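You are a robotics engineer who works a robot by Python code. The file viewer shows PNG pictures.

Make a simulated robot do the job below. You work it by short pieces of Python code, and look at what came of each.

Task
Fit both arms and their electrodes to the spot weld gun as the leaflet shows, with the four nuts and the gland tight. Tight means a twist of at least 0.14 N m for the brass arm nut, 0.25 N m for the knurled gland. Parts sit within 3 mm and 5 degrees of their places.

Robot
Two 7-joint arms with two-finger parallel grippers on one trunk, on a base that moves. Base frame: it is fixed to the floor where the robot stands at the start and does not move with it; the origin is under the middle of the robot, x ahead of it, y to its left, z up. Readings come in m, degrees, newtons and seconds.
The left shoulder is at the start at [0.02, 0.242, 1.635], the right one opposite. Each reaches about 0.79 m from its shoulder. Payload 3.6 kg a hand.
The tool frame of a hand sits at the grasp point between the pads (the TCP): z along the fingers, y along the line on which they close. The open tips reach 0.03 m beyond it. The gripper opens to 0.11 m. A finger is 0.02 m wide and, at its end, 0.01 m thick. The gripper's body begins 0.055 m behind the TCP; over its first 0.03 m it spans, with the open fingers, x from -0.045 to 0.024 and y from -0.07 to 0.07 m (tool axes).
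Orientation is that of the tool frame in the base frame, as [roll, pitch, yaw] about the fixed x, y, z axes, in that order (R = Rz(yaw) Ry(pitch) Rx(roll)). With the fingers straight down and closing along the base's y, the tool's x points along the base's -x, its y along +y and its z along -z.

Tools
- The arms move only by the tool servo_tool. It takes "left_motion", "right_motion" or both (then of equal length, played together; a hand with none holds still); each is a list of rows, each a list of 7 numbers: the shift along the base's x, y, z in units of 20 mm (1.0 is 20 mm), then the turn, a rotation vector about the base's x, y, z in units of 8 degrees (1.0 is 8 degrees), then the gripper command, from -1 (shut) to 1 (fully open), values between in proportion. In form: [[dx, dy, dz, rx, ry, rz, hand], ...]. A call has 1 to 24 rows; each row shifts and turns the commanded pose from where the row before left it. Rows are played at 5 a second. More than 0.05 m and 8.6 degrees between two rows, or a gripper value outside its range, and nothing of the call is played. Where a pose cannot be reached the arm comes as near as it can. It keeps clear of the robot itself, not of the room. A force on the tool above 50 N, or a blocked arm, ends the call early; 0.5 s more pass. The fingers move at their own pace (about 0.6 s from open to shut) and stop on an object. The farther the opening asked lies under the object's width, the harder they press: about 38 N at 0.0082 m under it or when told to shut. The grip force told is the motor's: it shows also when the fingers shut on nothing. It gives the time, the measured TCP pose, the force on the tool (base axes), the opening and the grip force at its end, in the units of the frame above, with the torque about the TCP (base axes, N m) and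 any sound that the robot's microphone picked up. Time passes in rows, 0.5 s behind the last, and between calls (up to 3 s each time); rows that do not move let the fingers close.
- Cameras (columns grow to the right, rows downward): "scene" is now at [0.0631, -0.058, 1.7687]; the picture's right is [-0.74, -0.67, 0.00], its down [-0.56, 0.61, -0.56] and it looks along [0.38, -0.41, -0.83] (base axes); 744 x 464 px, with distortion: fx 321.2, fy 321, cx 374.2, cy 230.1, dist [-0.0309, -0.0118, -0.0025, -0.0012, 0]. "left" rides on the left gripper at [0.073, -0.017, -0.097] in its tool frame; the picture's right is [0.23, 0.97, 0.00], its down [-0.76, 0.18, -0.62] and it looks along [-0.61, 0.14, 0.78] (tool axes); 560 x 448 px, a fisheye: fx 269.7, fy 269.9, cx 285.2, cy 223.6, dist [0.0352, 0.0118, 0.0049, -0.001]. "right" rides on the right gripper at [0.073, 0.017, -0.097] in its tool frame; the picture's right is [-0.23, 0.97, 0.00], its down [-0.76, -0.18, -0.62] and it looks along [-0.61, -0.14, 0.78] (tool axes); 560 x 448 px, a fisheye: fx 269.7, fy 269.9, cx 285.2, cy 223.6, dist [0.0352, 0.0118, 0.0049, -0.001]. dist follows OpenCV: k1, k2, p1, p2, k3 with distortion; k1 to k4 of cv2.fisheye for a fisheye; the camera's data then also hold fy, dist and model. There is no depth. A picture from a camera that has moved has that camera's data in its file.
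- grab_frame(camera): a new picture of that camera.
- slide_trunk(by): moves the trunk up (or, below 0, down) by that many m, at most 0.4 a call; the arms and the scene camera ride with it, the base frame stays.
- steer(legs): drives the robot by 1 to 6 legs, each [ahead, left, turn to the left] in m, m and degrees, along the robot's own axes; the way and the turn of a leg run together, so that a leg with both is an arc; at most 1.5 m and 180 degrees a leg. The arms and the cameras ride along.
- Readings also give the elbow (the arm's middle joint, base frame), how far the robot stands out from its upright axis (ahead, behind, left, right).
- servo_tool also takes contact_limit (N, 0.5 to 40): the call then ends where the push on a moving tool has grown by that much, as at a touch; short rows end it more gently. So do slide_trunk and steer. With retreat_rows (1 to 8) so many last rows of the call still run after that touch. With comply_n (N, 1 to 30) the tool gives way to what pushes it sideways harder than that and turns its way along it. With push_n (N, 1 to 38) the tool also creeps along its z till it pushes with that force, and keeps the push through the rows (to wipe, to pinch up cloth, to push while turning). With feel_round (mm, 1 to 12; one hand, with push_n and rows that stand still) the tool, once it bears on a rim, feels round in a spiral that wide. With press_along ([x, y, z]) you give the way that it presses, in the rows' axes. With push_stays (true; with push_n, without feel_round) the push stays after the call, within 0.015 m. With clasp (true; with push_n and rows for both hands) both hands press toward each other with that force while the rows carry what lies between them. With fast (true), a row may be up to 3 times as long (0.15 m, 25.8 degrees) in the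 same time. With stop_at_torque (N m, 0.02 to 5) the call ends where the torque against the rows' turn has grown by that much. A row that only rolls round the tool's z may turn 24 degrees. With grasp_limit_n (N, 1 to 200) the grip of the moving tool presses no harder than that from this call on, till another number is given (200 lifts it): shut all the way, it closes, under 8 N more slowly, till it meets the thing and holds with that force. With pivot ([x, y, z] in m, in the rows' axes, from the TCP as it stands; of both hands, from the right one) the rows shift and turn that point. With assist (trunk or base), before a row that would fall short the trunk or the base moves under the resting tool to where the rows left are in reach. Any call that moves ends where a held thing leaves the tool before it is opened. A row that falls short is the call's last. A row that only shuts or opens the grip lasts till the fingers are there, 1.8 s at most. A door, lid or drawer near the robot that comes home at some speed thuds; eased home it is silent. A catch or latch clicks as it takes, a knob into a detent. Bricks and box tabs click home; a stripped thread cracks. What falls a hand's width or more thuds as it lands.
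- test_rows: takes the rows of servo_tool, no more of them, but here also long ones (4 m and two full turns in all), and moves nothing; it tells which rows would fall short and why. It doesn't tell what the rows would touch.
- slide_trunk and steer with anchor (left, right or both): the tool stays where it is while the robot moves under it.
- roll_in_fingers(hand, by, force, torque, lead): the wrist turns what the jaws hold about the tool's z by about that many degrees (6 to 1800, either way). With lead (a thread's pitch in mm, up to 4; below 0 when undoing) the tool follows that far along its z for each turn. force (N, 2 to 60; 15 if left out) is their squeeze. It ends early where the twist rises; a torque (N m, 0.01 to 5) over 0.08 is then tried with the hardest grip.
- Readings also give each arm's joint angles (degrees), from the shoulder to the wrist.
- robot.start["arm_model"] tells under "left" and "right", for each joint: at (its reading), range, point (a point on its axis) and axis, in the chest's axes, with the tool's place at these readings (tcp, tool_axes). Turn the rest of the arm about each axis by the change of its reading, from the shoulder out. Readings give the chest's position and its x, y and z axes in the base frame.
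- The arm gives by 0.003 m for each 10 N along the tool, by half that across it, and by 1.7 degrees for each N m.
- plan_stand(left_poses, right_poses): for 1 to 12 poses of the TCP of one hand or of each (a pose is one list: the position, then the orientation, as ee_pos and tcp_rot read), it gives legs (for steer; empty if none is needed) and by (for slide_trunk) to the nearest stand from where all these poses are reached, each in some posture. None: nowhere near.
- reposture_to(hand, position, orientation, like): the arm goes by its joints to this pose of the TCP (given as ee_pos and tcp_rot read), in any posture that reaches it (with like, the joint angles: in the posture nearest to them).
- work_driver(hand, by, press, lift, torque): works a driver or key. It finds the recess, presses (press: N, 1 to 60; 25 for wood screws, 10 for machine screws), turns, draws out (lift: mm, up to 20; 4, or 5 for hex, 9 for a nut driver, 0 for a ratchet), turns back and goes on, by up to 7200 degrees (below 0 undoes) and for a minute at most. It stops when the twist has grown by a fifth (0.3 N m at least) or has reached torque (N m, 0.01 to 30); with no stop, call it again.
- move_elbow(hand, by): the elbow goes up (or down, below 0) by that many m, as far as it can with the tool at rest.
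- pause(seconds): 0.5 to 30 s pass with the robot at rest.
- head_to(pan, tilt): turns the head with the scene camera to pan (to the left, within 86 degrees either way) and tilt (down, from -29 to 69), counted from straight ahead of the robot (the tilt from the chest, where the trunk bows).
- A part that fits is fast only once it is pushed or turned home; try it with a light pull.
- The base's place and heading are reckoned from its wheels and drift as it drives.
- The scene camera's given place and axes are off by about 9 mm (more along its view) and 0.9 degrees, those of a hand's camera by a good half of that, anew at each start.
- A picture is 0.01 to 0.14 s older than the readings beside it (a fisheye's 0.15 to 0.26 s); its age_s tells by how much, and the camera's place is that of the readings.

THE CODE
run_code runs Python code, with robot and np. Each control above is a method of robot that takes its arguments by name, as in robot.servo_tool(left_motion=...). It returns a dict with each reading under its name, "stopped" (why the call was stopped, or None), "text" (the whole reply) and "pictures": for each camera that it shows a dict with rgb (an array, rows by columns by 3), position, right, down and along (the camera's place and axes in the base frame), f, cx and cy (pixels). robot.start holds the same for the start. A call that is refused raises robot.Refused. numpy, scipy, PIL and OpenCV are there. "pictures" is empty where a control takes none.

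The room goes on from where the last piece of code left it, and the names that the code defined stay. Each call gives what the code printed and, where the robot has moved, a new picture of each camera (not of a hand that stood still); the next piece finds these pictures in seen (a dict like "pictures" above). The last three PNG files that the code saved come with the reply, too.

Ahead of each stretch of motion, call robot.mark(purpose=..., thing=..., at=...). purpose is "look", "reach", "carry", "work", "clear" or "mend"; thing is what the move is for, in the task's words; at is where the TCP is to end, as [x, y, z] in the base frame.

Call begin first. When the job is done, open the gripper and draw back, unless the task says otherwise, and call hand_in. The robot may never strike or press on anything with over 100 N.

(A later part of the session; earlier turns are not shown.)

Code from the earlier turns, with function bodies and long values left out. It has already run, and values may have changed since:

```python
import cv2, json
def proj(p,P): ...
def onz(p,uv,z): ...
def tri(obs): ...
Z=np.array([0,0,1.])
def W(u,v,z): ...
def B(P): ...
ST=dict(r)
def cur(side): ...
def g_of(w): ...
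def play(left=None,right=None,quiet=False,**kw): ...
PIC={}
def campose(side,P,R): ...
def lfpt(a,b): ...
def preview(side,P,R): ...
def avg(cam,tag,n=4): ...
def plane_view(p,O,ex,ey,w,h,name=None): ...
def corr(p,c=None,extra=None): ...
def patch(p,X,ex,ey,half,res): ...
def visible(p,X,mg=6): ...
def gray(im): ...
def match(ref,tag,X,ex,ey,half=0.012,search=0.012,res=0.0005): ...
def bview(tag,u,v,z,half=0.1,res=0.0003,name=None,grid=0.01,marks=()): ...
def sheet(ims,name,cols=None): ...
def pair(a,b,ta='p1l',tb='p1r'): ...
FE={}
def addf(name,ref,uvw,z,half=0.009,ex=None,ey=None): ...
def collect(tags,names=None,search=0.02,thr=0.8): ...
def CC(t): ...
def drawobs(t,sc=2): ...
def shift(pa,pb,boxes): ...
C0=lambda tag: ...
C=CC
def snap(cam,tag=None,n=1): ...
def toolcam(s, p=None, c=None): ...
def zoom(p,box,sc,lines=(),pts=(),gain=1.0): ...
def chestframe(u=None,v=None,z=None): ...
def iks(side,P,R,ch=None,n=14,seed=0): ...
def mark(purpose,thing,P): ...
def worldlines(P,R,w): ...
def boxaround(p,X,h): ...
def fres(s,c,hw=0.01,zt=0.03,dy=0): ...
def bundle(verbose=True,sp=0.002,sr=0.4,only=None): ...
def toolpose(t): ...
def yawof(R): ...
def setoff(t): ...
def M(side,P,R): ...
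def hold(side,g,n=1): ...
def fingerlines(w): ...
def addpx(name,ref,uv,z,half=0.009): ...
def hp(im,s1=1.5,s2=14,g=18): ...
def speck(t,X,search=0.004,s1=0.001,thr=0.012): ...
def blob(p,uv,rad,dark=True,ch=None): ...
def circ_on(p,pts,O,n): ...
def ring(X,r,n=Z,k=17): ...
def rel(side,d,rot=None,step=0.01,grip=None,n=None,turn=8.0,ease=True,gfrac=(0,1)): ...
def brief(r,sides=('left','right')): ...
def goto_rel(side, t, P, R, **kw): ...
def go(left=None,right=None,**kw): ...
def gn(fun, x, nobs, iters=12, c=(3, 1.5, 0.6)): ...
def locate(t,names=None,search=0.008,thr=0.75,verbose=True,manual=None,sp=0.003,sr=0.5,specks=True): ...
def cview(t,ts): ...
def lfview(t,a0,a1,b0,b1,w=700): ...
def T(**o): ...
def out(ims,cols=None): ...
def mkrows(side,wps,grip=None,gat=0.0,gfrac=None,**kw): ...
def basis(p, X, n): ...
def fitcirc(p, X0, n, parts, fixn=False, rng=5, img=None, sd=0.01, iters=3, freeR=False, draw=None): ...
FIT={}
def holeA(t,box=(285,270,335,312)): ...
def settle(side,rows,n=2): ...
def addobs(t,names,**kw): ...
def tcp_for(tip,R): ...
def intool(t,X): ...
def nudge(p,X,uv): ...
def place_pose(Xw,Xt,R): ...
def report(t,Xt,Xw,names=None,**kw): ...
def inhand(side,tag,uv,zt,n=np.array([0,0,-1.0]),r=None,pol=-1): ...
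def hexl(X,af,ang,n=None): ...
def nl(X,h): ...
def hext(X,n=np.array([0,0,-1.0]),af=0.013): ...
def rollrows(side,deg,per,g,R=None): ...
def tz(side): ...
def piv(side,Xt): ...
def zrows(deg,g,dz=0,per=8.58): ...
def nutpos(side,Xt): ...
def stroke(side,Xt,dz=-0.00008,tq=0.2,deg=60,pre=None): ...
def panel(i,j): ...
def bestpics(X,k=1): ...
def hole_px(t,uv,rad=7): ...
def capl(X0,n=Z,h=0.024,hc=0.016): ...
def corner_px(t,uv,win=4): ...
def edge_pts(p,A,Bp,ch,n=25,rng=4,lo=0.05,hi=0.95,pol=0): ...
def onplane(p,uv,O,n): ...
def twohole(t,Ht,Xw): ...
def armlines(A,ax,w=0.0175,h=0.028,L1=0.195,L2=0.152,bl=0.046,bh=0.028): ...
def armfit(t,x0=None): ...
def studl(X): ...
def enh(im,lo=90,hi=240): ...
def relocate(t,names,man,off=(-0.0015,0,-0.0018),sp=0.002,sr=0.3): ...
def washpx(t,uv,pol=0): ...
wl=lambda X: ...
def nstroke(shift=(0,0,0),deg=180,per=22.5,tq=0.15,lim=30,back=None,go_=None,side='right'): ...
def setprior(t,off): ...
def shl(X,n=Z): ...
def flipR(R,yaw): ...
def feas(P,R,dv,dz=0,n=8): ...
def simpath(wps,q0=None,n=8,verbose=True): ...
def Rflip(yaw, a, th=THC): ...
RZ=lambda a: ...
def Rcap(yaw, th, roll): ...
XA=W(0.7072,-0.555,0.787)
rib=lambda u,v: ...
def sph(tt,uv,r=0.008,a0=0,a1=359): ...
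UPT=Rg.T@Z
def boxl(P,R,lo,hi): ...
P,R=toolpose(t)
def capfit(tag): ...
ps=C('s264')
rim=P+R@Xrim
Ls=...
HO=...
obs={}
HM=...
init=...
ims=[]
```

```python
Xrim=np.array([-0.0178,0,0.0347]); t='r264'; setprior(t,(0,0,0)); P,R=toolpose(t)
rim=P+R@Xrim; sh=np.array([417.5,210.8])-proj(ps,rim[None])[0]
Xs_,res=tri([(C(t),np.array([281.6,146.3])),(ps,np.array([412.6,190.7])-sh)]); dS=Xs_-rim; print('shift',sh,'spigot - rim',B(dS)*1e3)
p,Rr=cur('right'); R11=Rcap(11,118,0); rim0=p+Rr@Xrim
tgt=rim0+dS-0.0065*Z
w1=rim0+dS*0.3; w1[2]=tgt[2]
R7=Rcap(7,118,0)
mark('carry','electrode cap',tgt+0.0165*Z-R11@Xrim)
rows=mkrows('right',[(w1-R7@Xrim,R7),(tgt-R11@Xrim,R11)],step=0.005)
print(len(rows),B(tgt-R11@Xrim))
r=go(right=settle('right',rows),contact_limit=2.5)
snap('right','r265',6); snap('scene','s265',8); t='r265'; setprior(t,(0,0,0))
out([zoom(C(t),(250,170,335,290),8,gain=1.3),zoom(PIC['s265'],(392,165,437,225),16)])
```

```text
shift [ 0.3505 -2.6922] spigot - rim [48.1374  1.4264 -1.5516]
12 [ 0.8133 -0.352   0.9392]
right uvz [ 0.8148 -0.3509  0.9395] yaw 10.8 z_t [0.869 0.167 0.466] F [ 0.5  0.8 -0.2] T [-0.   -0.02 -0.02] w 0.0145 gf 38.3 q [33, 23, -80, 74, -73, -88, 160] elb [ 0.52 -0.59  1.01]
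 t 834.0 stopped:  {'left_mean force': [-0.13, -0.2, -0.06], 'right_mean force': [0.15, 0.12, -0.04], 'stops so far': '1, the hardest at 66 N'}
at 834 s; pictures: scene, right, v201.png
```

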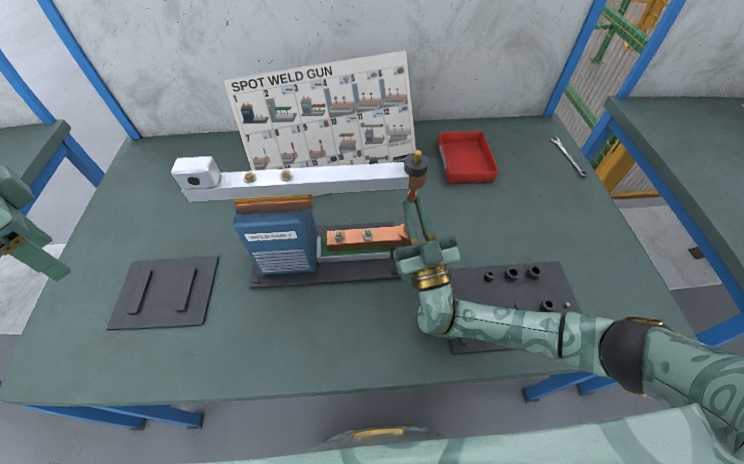

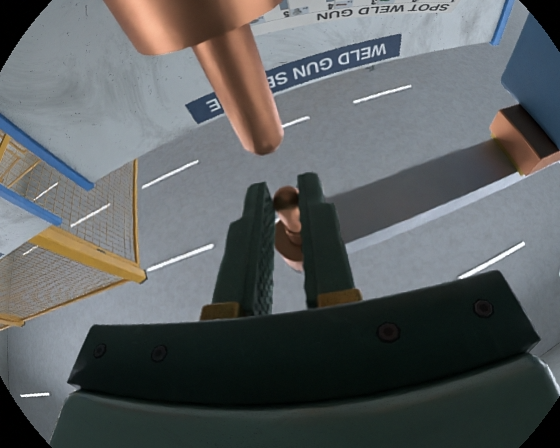

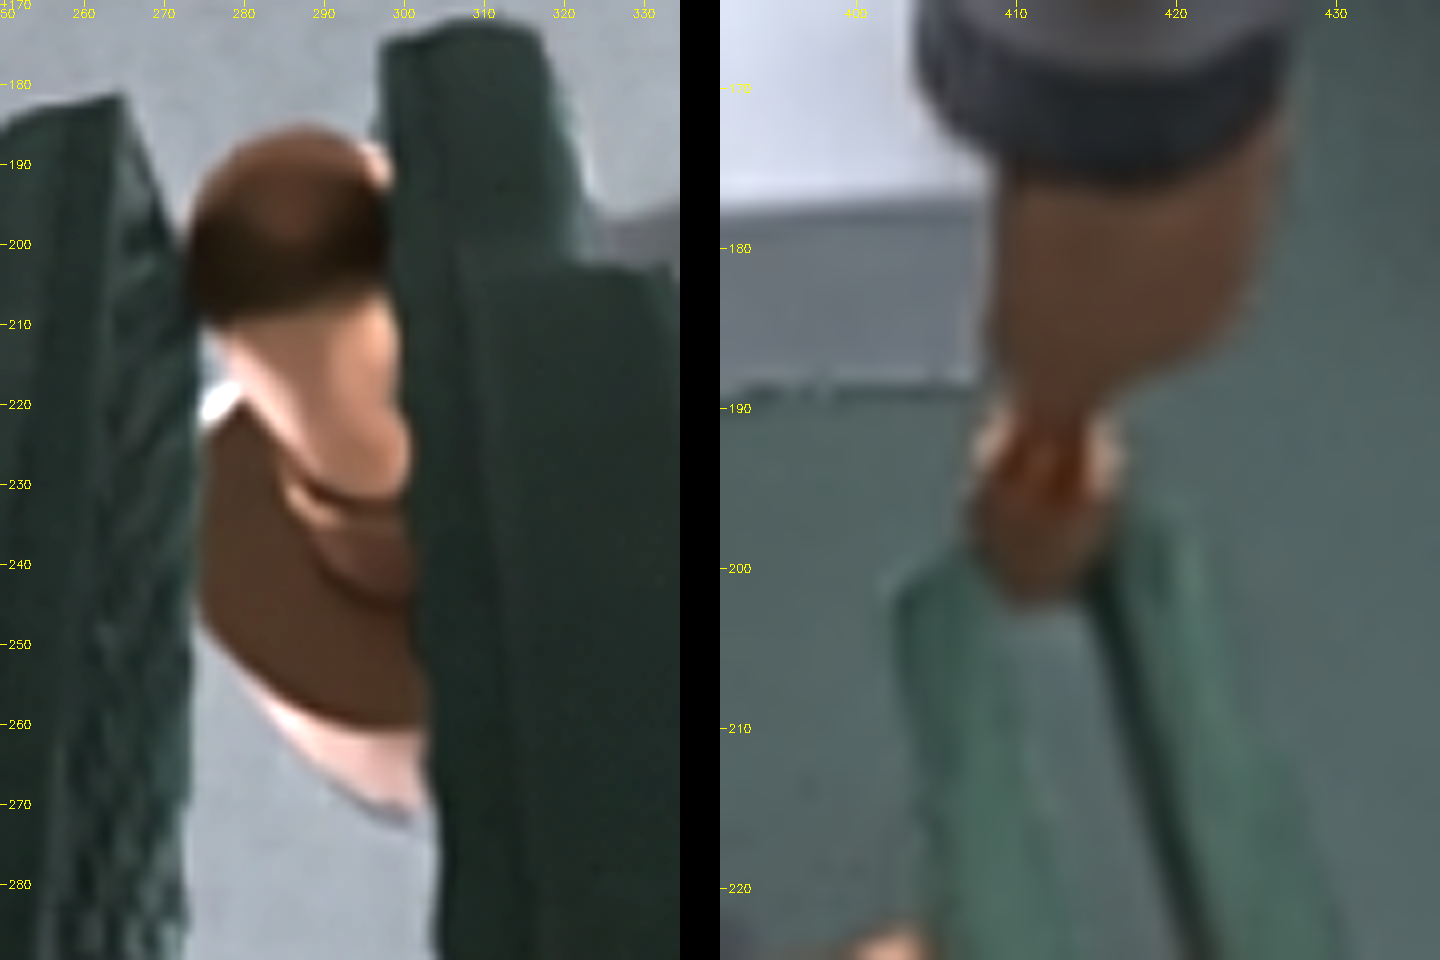

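```python
def upl(Xe,hr=0.010,hh=0.0262): return [ring(Xe,0.0047,Z,33),ring(Xe+hr*Z,0.0058,Z,33),ring(Xe+hr*Z,0.008,Z,33),ring(Xe+hh*Z,0.0087,Z,33),ring(Xe+hh*Z,0.020,Z,49)]
P,R=toolpose(t); rim=P+R@Xrim; print(B(rim),B(R@UPT))
# shape check in the earlier, open view
c4=C('r264'); Xe4=onz(c4,(281.6,146.3),0.9785)
im1=zoom(c4,(255,130,325,200),12,gain=1.3,lines=upl(Xe4))
im2=zoom(C(t),(265,200,320,275),11,gain=1.3,lines=upl(rim+0.0073*Z)+[(ring(rim,0.008,Z,33),(0,255,0))])
out([im1,im2])
out([zoom(C(t),(200,60,310,170),8,lines=capl(rim+(0.0073-0.0725-0.016)*Z))])
```

```text
[ 0.8353 -0.347   0.9719] [-0.003  -0.0045 -1.    ]
at 834 s; pictures: v202.png, v203.png
```

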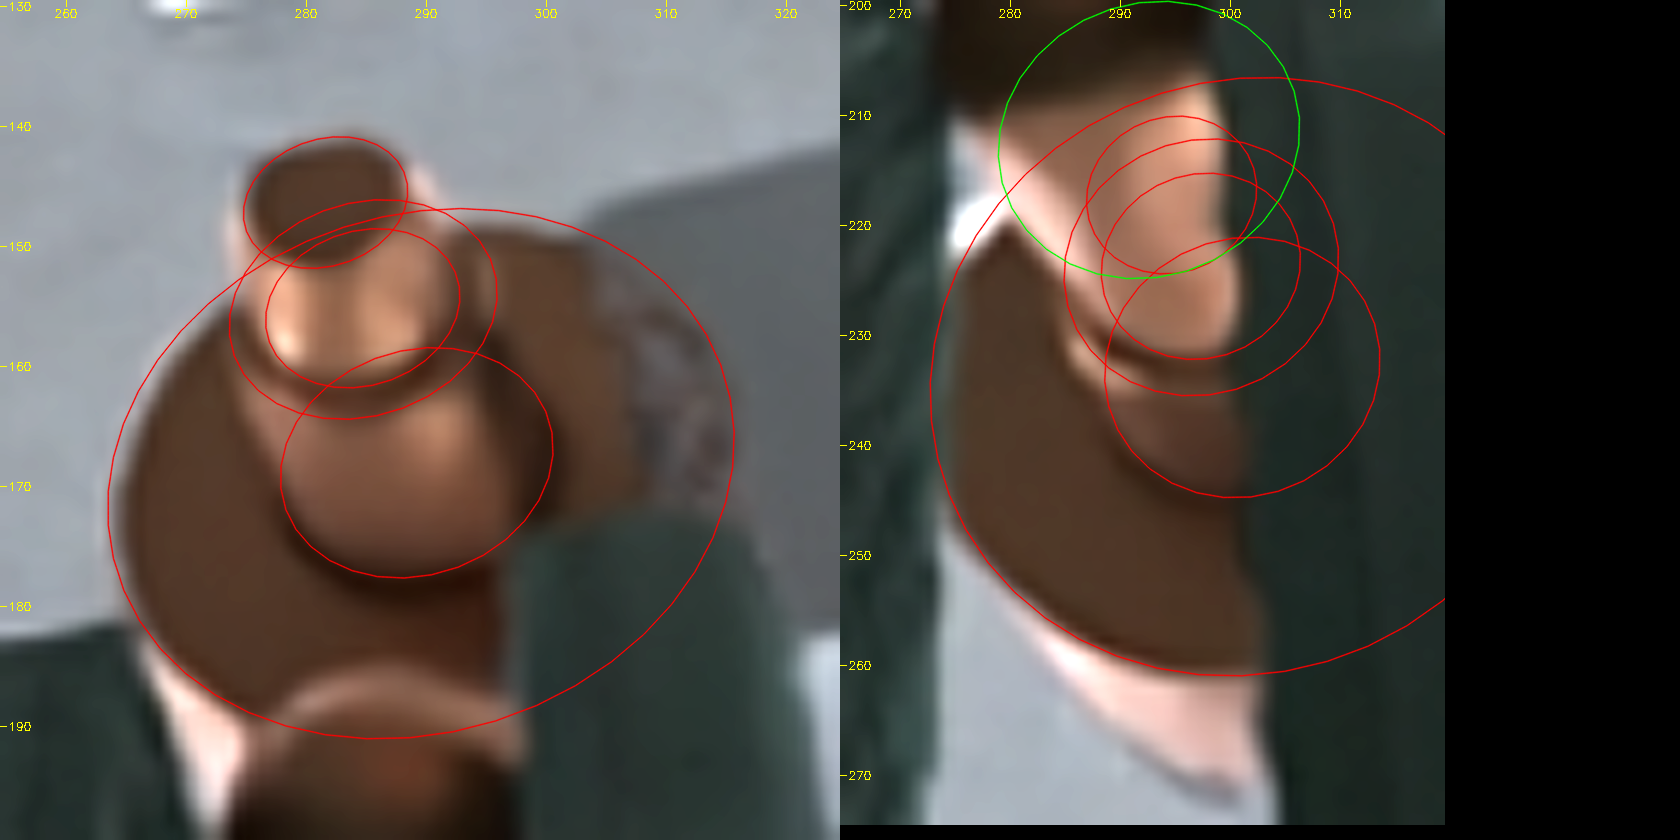

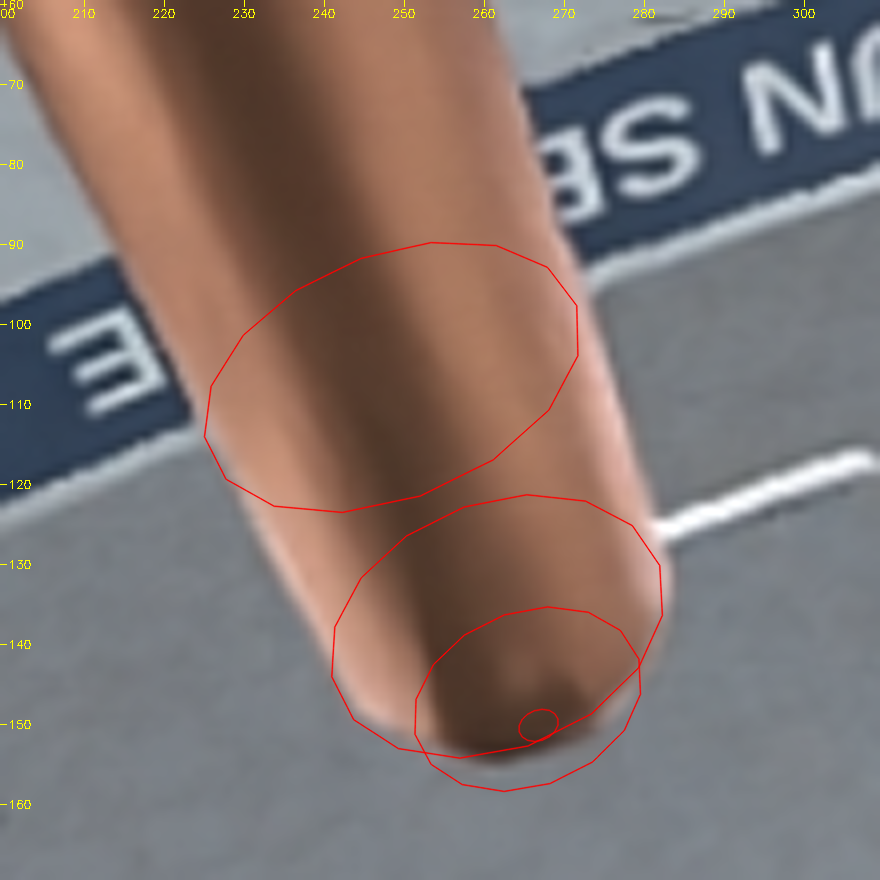

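```python
p0=cur('right')[0]; mark('work','electrode cap',p0+Z*0.0173)
rows=[[0,0,0.002/0.02,0,0,0,-1.0]]*2+[[0,0,0.001/0.02,0,0,0,-1.0]]*11
r=go(right=rows,contact_limit=2.5)
print('rose',B(cur('right')[0]-p0)*1e3)
snap('right','r266',6); snap('scene','s266',8); t='r266'; setprior(t,(0,0,0)); P,R=toolpose(t); rim=P+R@Xrim
out([zoom(C(t),(260,175,325,275),10,gain=1.3,lines=upl(rim-0.003*Z)[1:]+[(ring(rim,0.008,Z,33),(0,255,0))]),zoom(C(t),(260,175,325,275),10,gain=1.3),zoom(PIC['s266'],(397,170,427,215),20)])
```

```text
right uvz [ 0.8151 -0.3518  0.9471] yaw 10.8 z_t [0.868 0.168 0.466] F [-1.2 -0.3  0.2] T [ 0.02 -0.02 -0.06] w 0.0145 gf 38.1 q [33, 23, -80, 76, -73, -87, 159] elb [ 0.52 -0.59  1.01]
 t 836.0 stopped: stopped in row 7 (right hand): the force on the tool changed by as much as was asked; the  {'stops so far': '1, the hardest at 66 N'}
rose [ 0.342  -0.9397  7.6   ]
at 836 s; pictures: scene, right, v204.png
```

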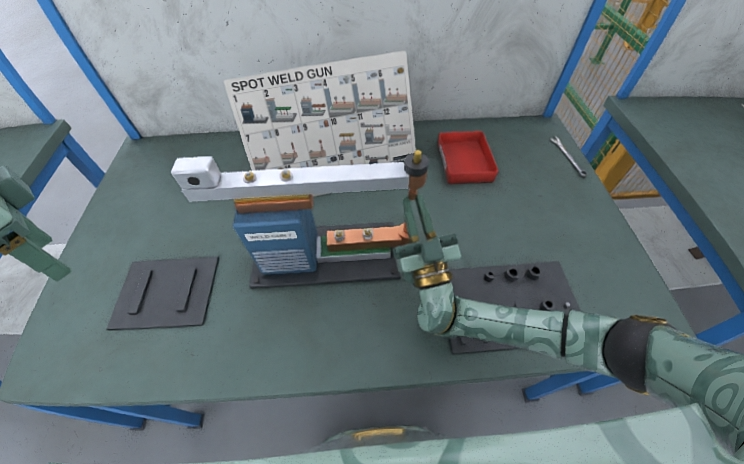

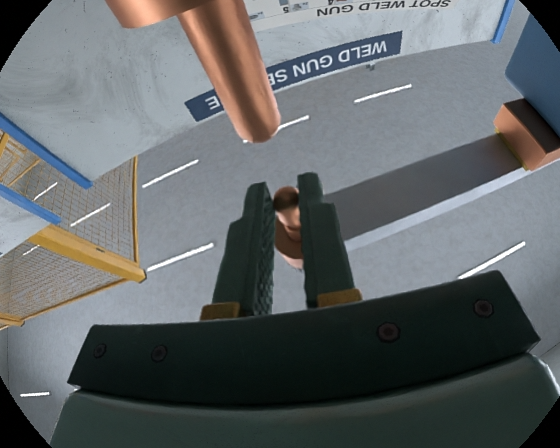

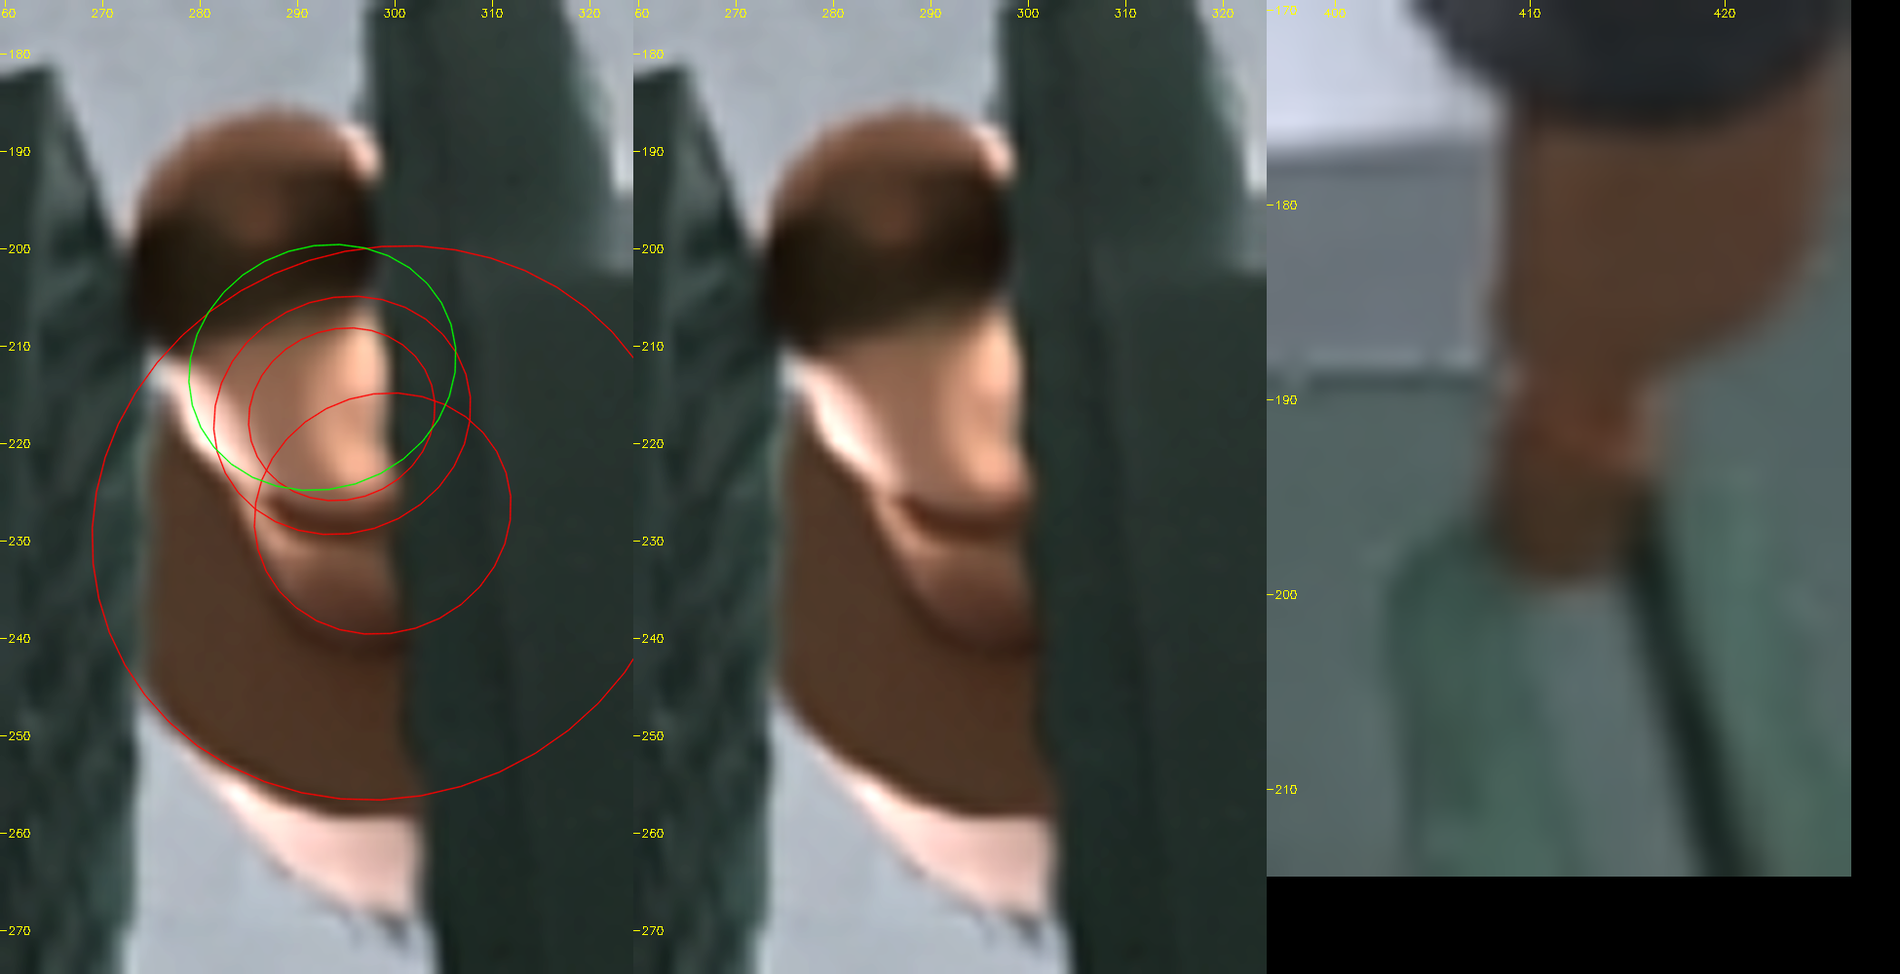

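```python
p1=cur('right')[0]
r=play(right=hold('right',-1,7),push_n=4,press_along=[0,0,1])
print('rose',B(cur('right')[0]-p1)*1e3,'mean F',B(np.array(ST['right_mean force'])))
snap('right','r267',6); snap('scene','s267',8); t='r267'; setprior(t,(0,0,0)); P,R=toolpose(t); rim=P+R@Xrim
out([zoom(C(t),(260,175,325,275),10,gain=1.3,lines=upl(rim-0.003*Z)[1:]+[(ring(rim,0.008,Z,33),(0,255,0))]),zoom(C(t),(260,175,325,275),10,gain=1.3),zoom(PIC['s267'],(397,170,427,215),20)])
```

```text
right uvz [ 0.8157 -0.3528  0.9474] yaw 10.7 z_t [0.87  0.165 0.465] F [-1.  -0.8 -4.6] T [0.   0.09 0.01] w 0.0145 gf 38.6 q [33, 24, -80, 77, -73, -87, 158] elb [ 0.52 -0.59  1.01]
 t 837.5 stopped:  {'left_mean force': [-0.14, 0.24, -0.11], 'right_mean force': [-0.74, -0.88, -3.29], 'stops so far': '1, the hardest at 66 N'}
rose [ 0.5642 -0.9653  0.3   ] mean F [-0.3944 -1.08   -3.29  ]
at 838 s; pictures: scene, v205.png
```

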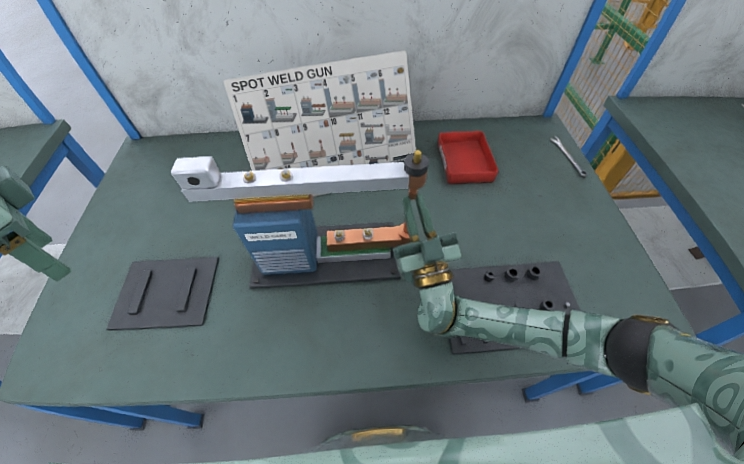

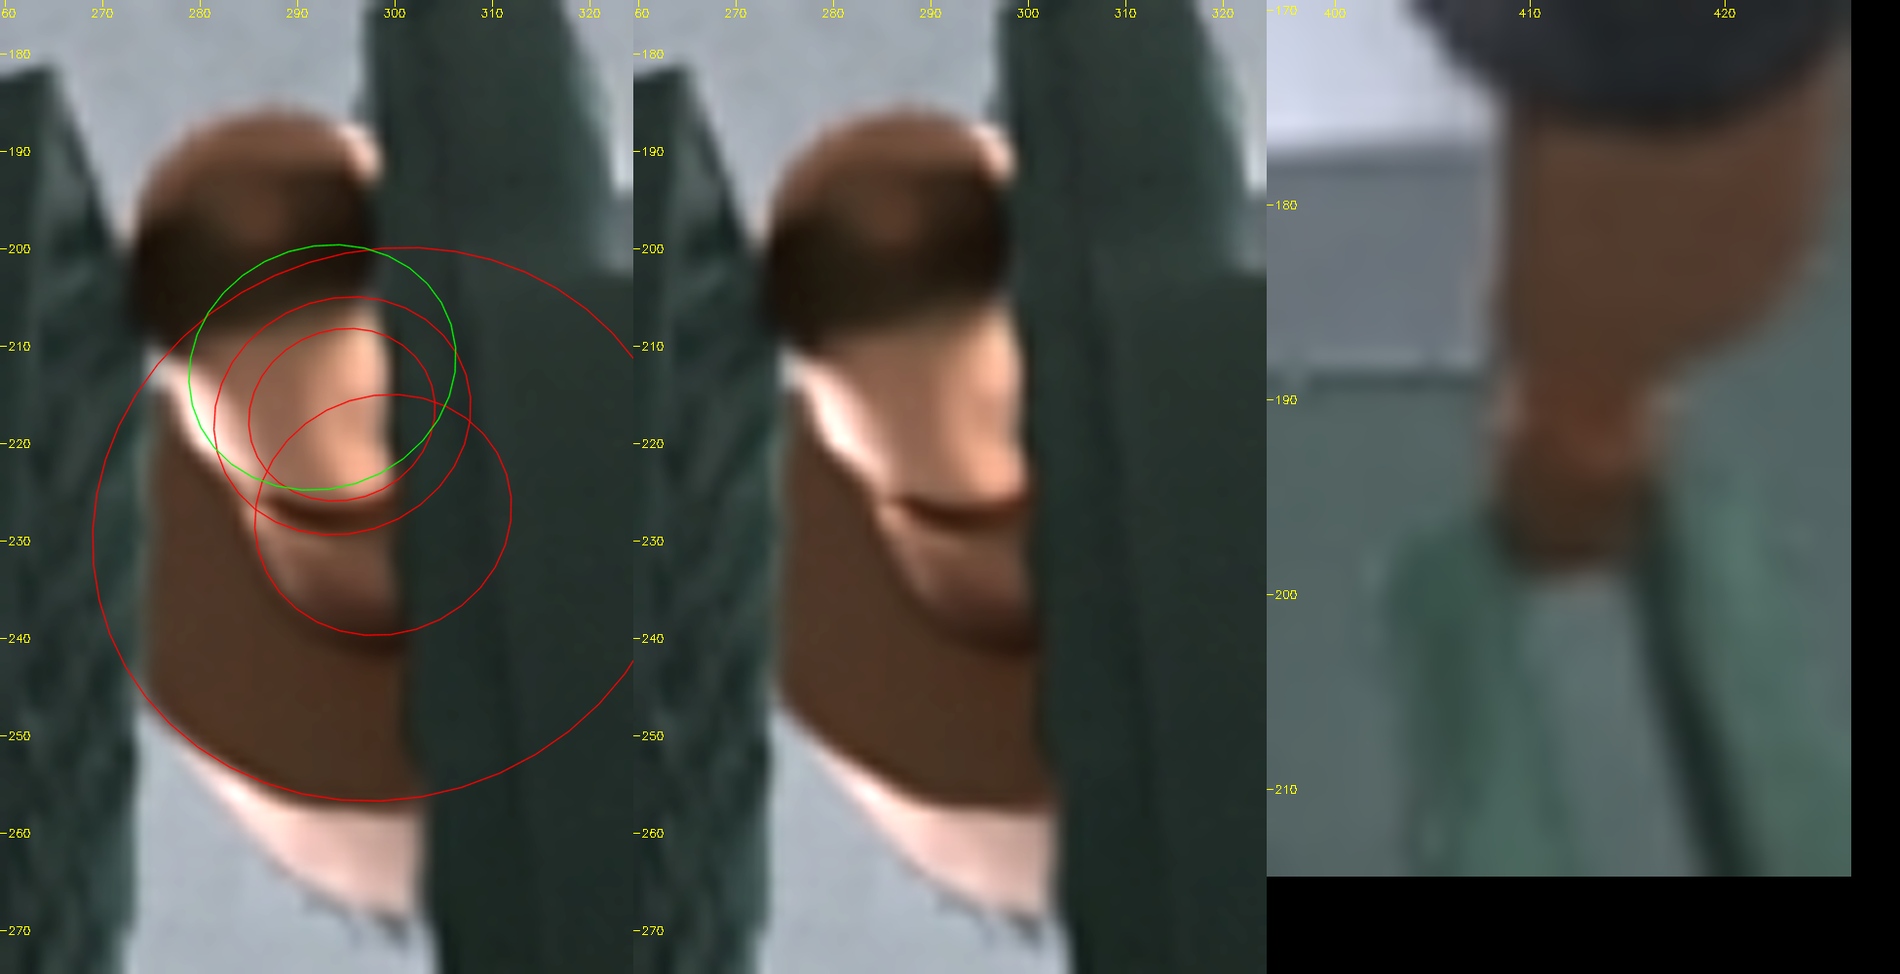

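```python
p2=cur('right')[0]
r=play(right=[[*map(float,W(0.0002,-0.0004,0)/0.02),0,0,0,-1.0]]+hold('right',-1,8),push_n=9,press_along=[0,0,1])
print('rose',B(cur('right')[0]-p2)*1e3,'mean F',B(np.array(ST['right_mean force'])))
snap('right','r268',6); snap('scene','s268',8); t='r268'; setprior(t,(0,0,0)); P,R=toolpose(t); rim=P+R@Xrim
out([zoom(C(t),(260,175,325,275),10,gain=1.3,lines=upl(rim-0.003*Z)[1:]+[(ring(rim,0.008,Z,33),(0,255,0))]),zoom(C(t),(260,175,325,275),10,gain=1.3),zoom(PIC['s268'],(397,170,427,215),20)])
```

```text
right uvz [ 0.8153 -0.3524  0.9501] yaw 10.8 z_t [0.871 0.169 0.462] F [-0.9 -0.  -9. ] T [-0.09  0.17  0.01] w 0.0145 gf 38.2 q [33, 24, -80, 78, -72, -86, 158] elb [ 0.52 -0.6   1.01]
 t 839.5 stopped:  {'left_mean force': [0.15, -0.02, -0.2], 'right_mean force': [-0.59, 0.22, -8.2], 'stops so far': '1, the hardest at 66 N'}
rose [-0.3589  0.4014  2.7   ] mean F [-0.6297  0.0049 -8.2   ]
at 840 s; pictures: scene, v206.png
```

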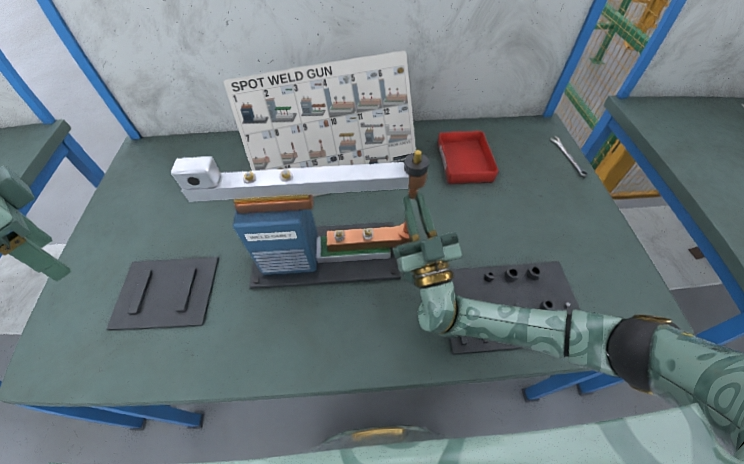

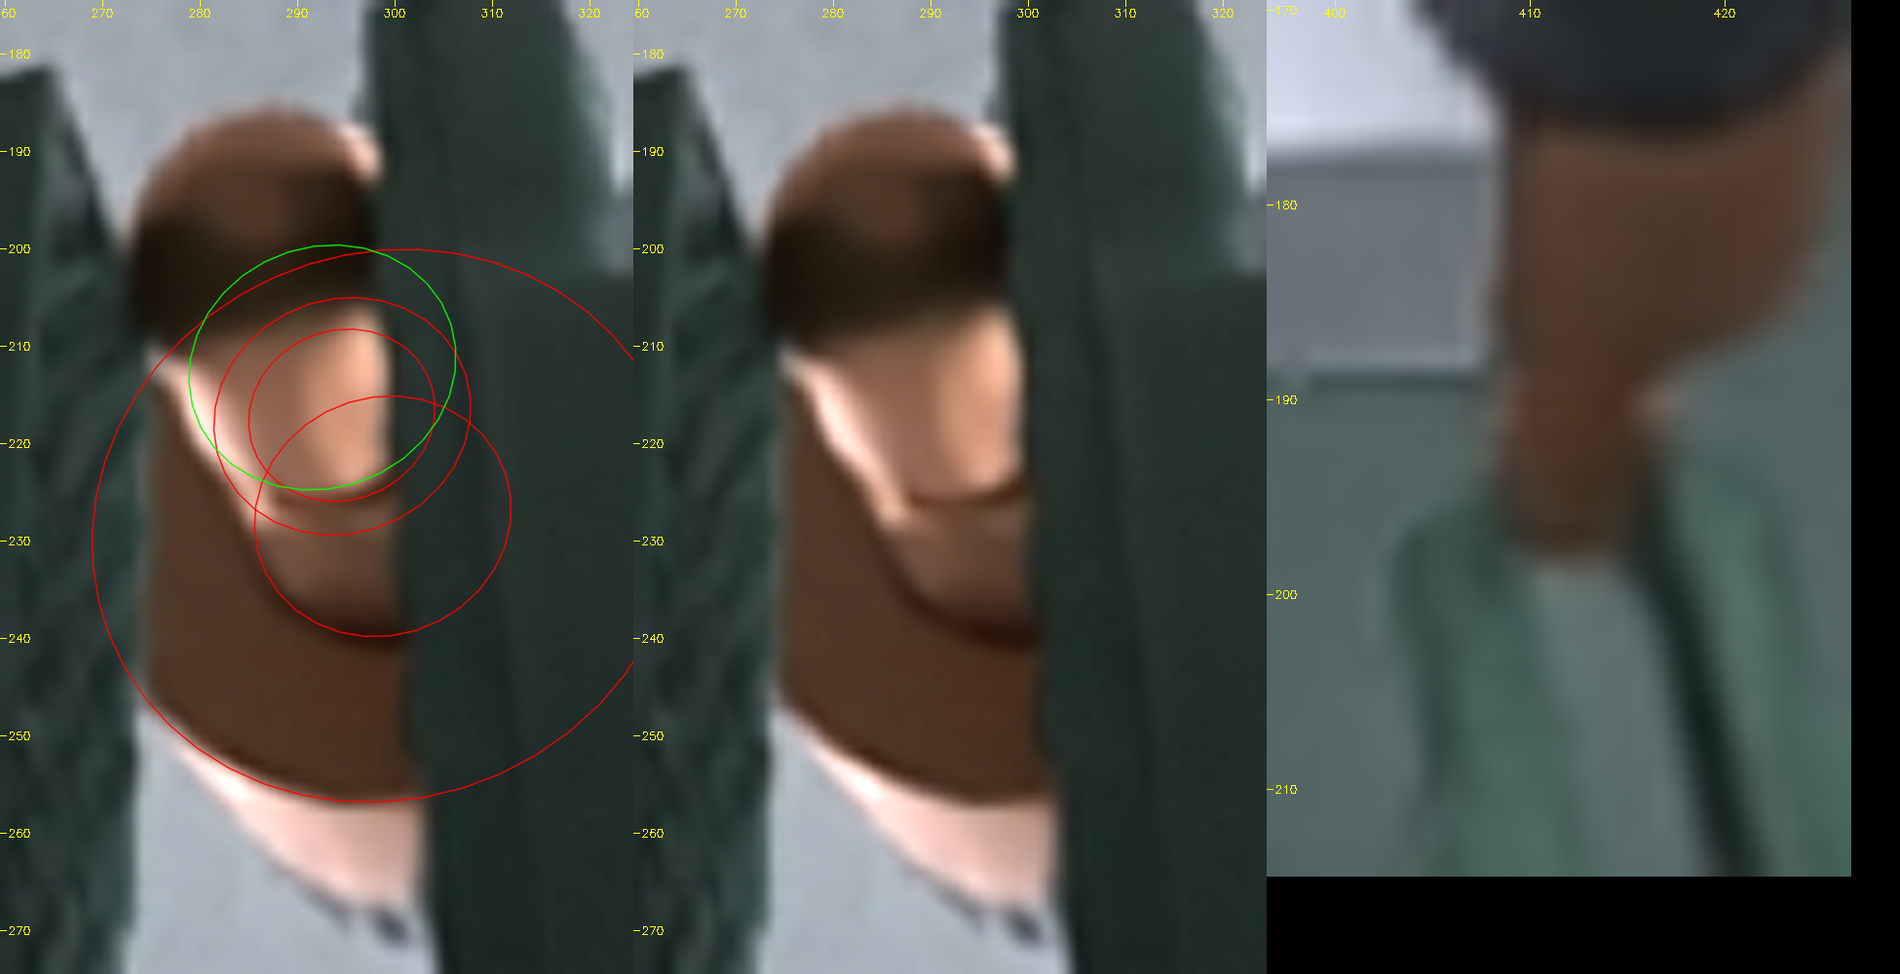

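```python
p3=cur('right')[0]
r=play(right=hold('right',-1,12),push_n=19,press_along=[0,0,1])
print('rose',B(cur('right')[0]-p3)*1e3,'mean F',B(np.array(ST['right_mean force'])),r.get('heard'))
snap('right','r269',6); snap('scene','s269',8); t='r269'; setprior(t,(0,0,0)); P,R=toolpose(t); rim=P+R@Xrim
out([zoom(C(t),(260,175,325,275),10,gain=1.3,lines=upl(rim-0.010*Z)[2:]+[(ring(rim,0.008,Z,33),(0,255,0))]),zoom(C(t),(260,175,325,275),10,gain=1.3),zoom(PIC['s269'],(397,170,427,215),20)])
```

```text
right uvz [ 0.8126 -0.3529  0.9551] yaw 10.7 z_t [0.876 0.168 0.452] F [ -1.3   1.1 -20.9] T [-0.16  0.5   0.07] w 0.0145 gf 38.0 q [33, 25, -80, 80, -72, -85, 155] elb [ 0.52 -0.6   1.01]
 t 842.1 stopped:  {'left_mean force': [0.09, -0.07, -0.11], 'right_mean force': [-1.17, 1.28, -16.64], 'heard': 'snap', 'stops so far': '1, the hardest at 66 N'}
rose [-2.7082 -0.4536  5.    ] mean F [ -1.5372   0.8026 -16.64  ] snap
at 842 s; pictures: scene, right, v207.png
```

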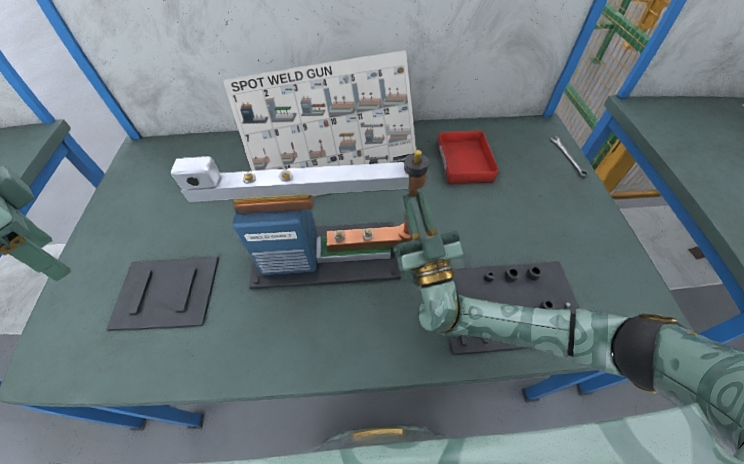

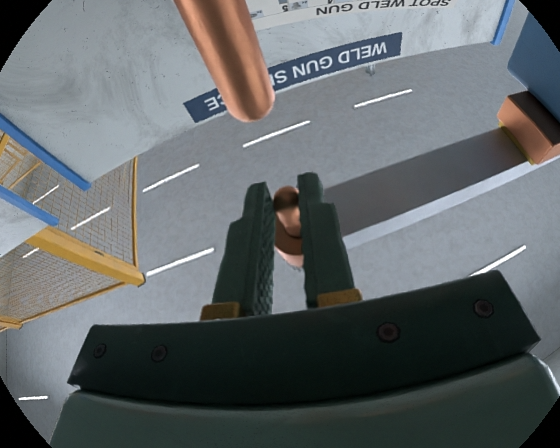

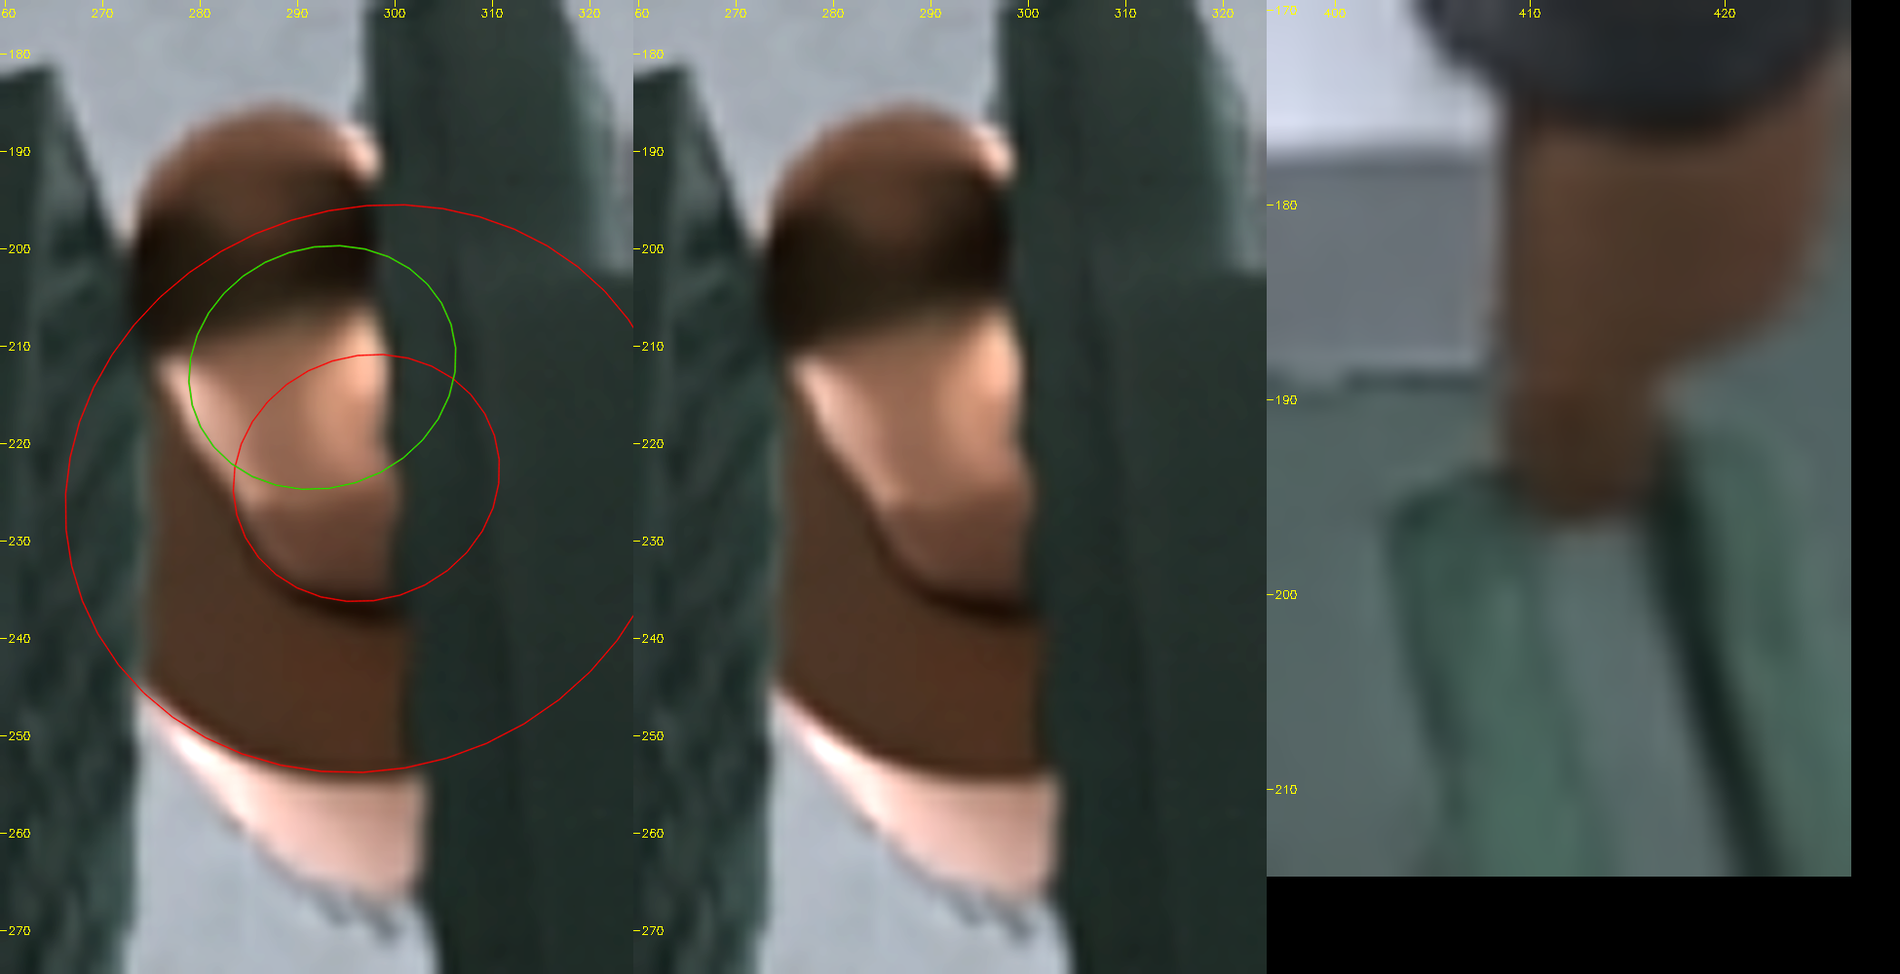

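```python
p4=cur('right')[0]
r=play(right=hold('right',-1,10),push_n=1.5,press_along=[0,0,1])
r=play(right=[[0,0,-0.0009/0.02,0,0,0,-1.0]]*3+hold('right',-1,3))
print('moved',B(cur('right')[0]-p4)*1e3,'mean F',B(np.array(ST['right_mean force'])),r.get('heard'))
snap('right','r270',6)
out([zoom(PIC[k],(260,175,325,275),10,gain=1.3) for k in ('r269','r270')])
```

```text
right uvz [ 0.813  -0.3527  0.9547] yaw 10.8 z_t [0.868 0.168 0.466] F [-1.2 -0.1 -2.4] T [-0.03  0.04  0.02] w 0.0145 gf 37.5 q [33, 24, -80, 79, -72, -86, 157] elb [ 0.52 -0.6   1.01]
 t 844.3 stopped:  {'left_mean force': [-0.07, 0.11, -0.02], 'right_mean force': [-1.54, 0.04, -2.52], 'stops so far': '1, the hardest at 66 N'}
right uvz [ 0.8143 -0.3518  0.9552] yaw 10.8 z_t [0.864 0.166 0.476] F [-2.3 -4.2  5.1] T [ 0.11 -0.14 -0.02] w 0.0145 gf 38.1 q [33, 24, -80, 78, -73, -87, 158] elb [ 0.52 -0.6   1.01]
 t 845.6 stopped:  {'left_mean force': [-0.06, 0.05, -0.02], 'right_mean force': [-2.75, -2.17, 4.52], 'stops so far': '1, the hardest at 66 N'}
moved [1.7426 1.0599 0.1   ] mean F [-1.842  -2.9797  4.52  ] None
at 846 s; pictures: scene, v208.png
```

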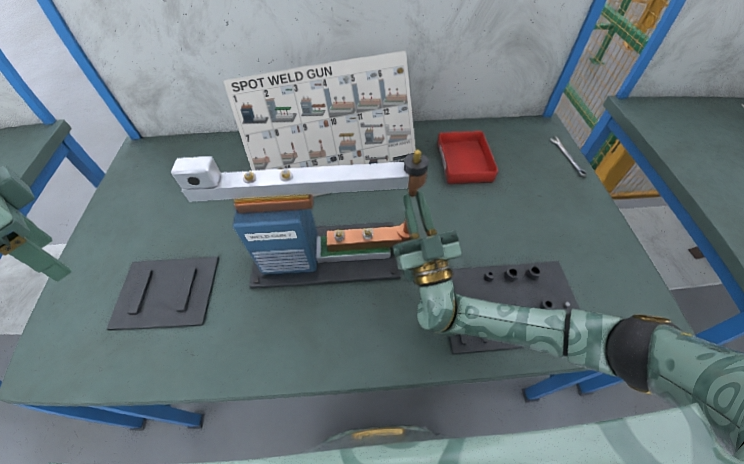

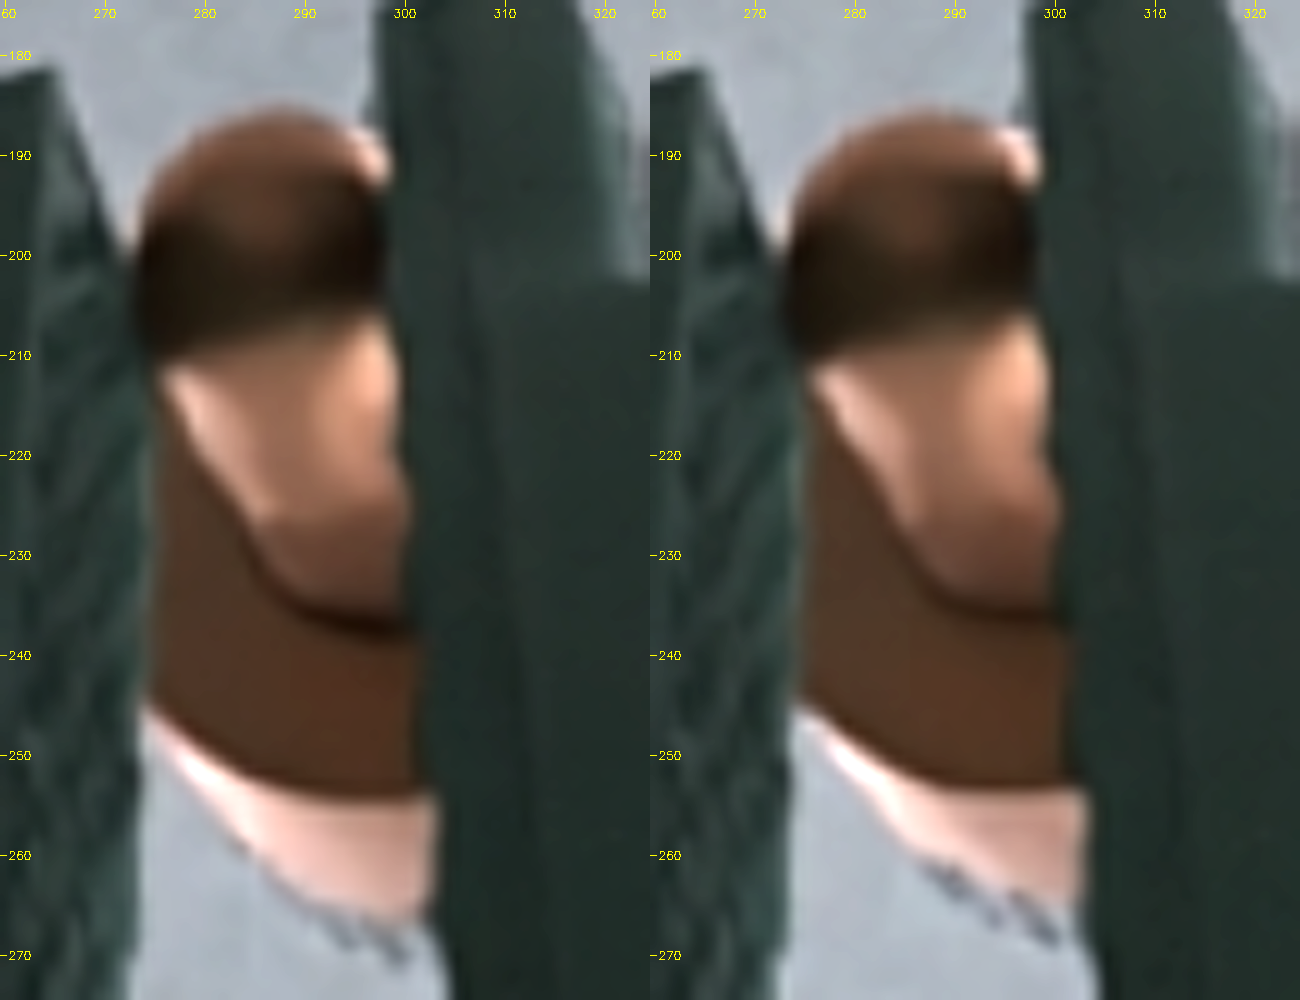

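```python
p,R=cur('right')
Pe=p+W(-0.10,-0.05,0.055)
mark('clear','electrode cap',Pe)
r=play(right=hold('right',g_of(0.045),1),quiet=True)
rows=mkrows('right',[(p+W(-0.045,-0.009,0.002),R),(Pe,Rcap(11,105,0))],step=0.016)
r=go(right=settle('right',rows))
snap('right','r271',4); snap('scene','s271',6); snap('left','l271',2)
out([cv2.resize(PIC['r271']['rgb'],None,fx=2.8,fy=2.8,interpolation=cv2.INTER_CUBIC)])
out([zoom(PIC['s271'],(150,90,520,310),5)])
```

```text
right uvz [ 0.7146 -0.4032  1.0071] yaw 11.3 z_t [0.95  0.189 0.249] F [-0.5  0.2 -0.6] T [-0.02  0.02 -0.01] w 0.0453 gf 0.0 q [25, 47, -81, 120, -59, -83, 134] elb [ 0.46 -0.7   1.05]
 t 849.5 stopped:  {'left_mean force': [-0.03, 0.08, 0.22], 'right_mean force': [-0.32, 0.07, 0.2], 'stops so far': '1, the hardest at 66 N'}
at 850 s; pictures: scene, right, v209.png, v210.png
```

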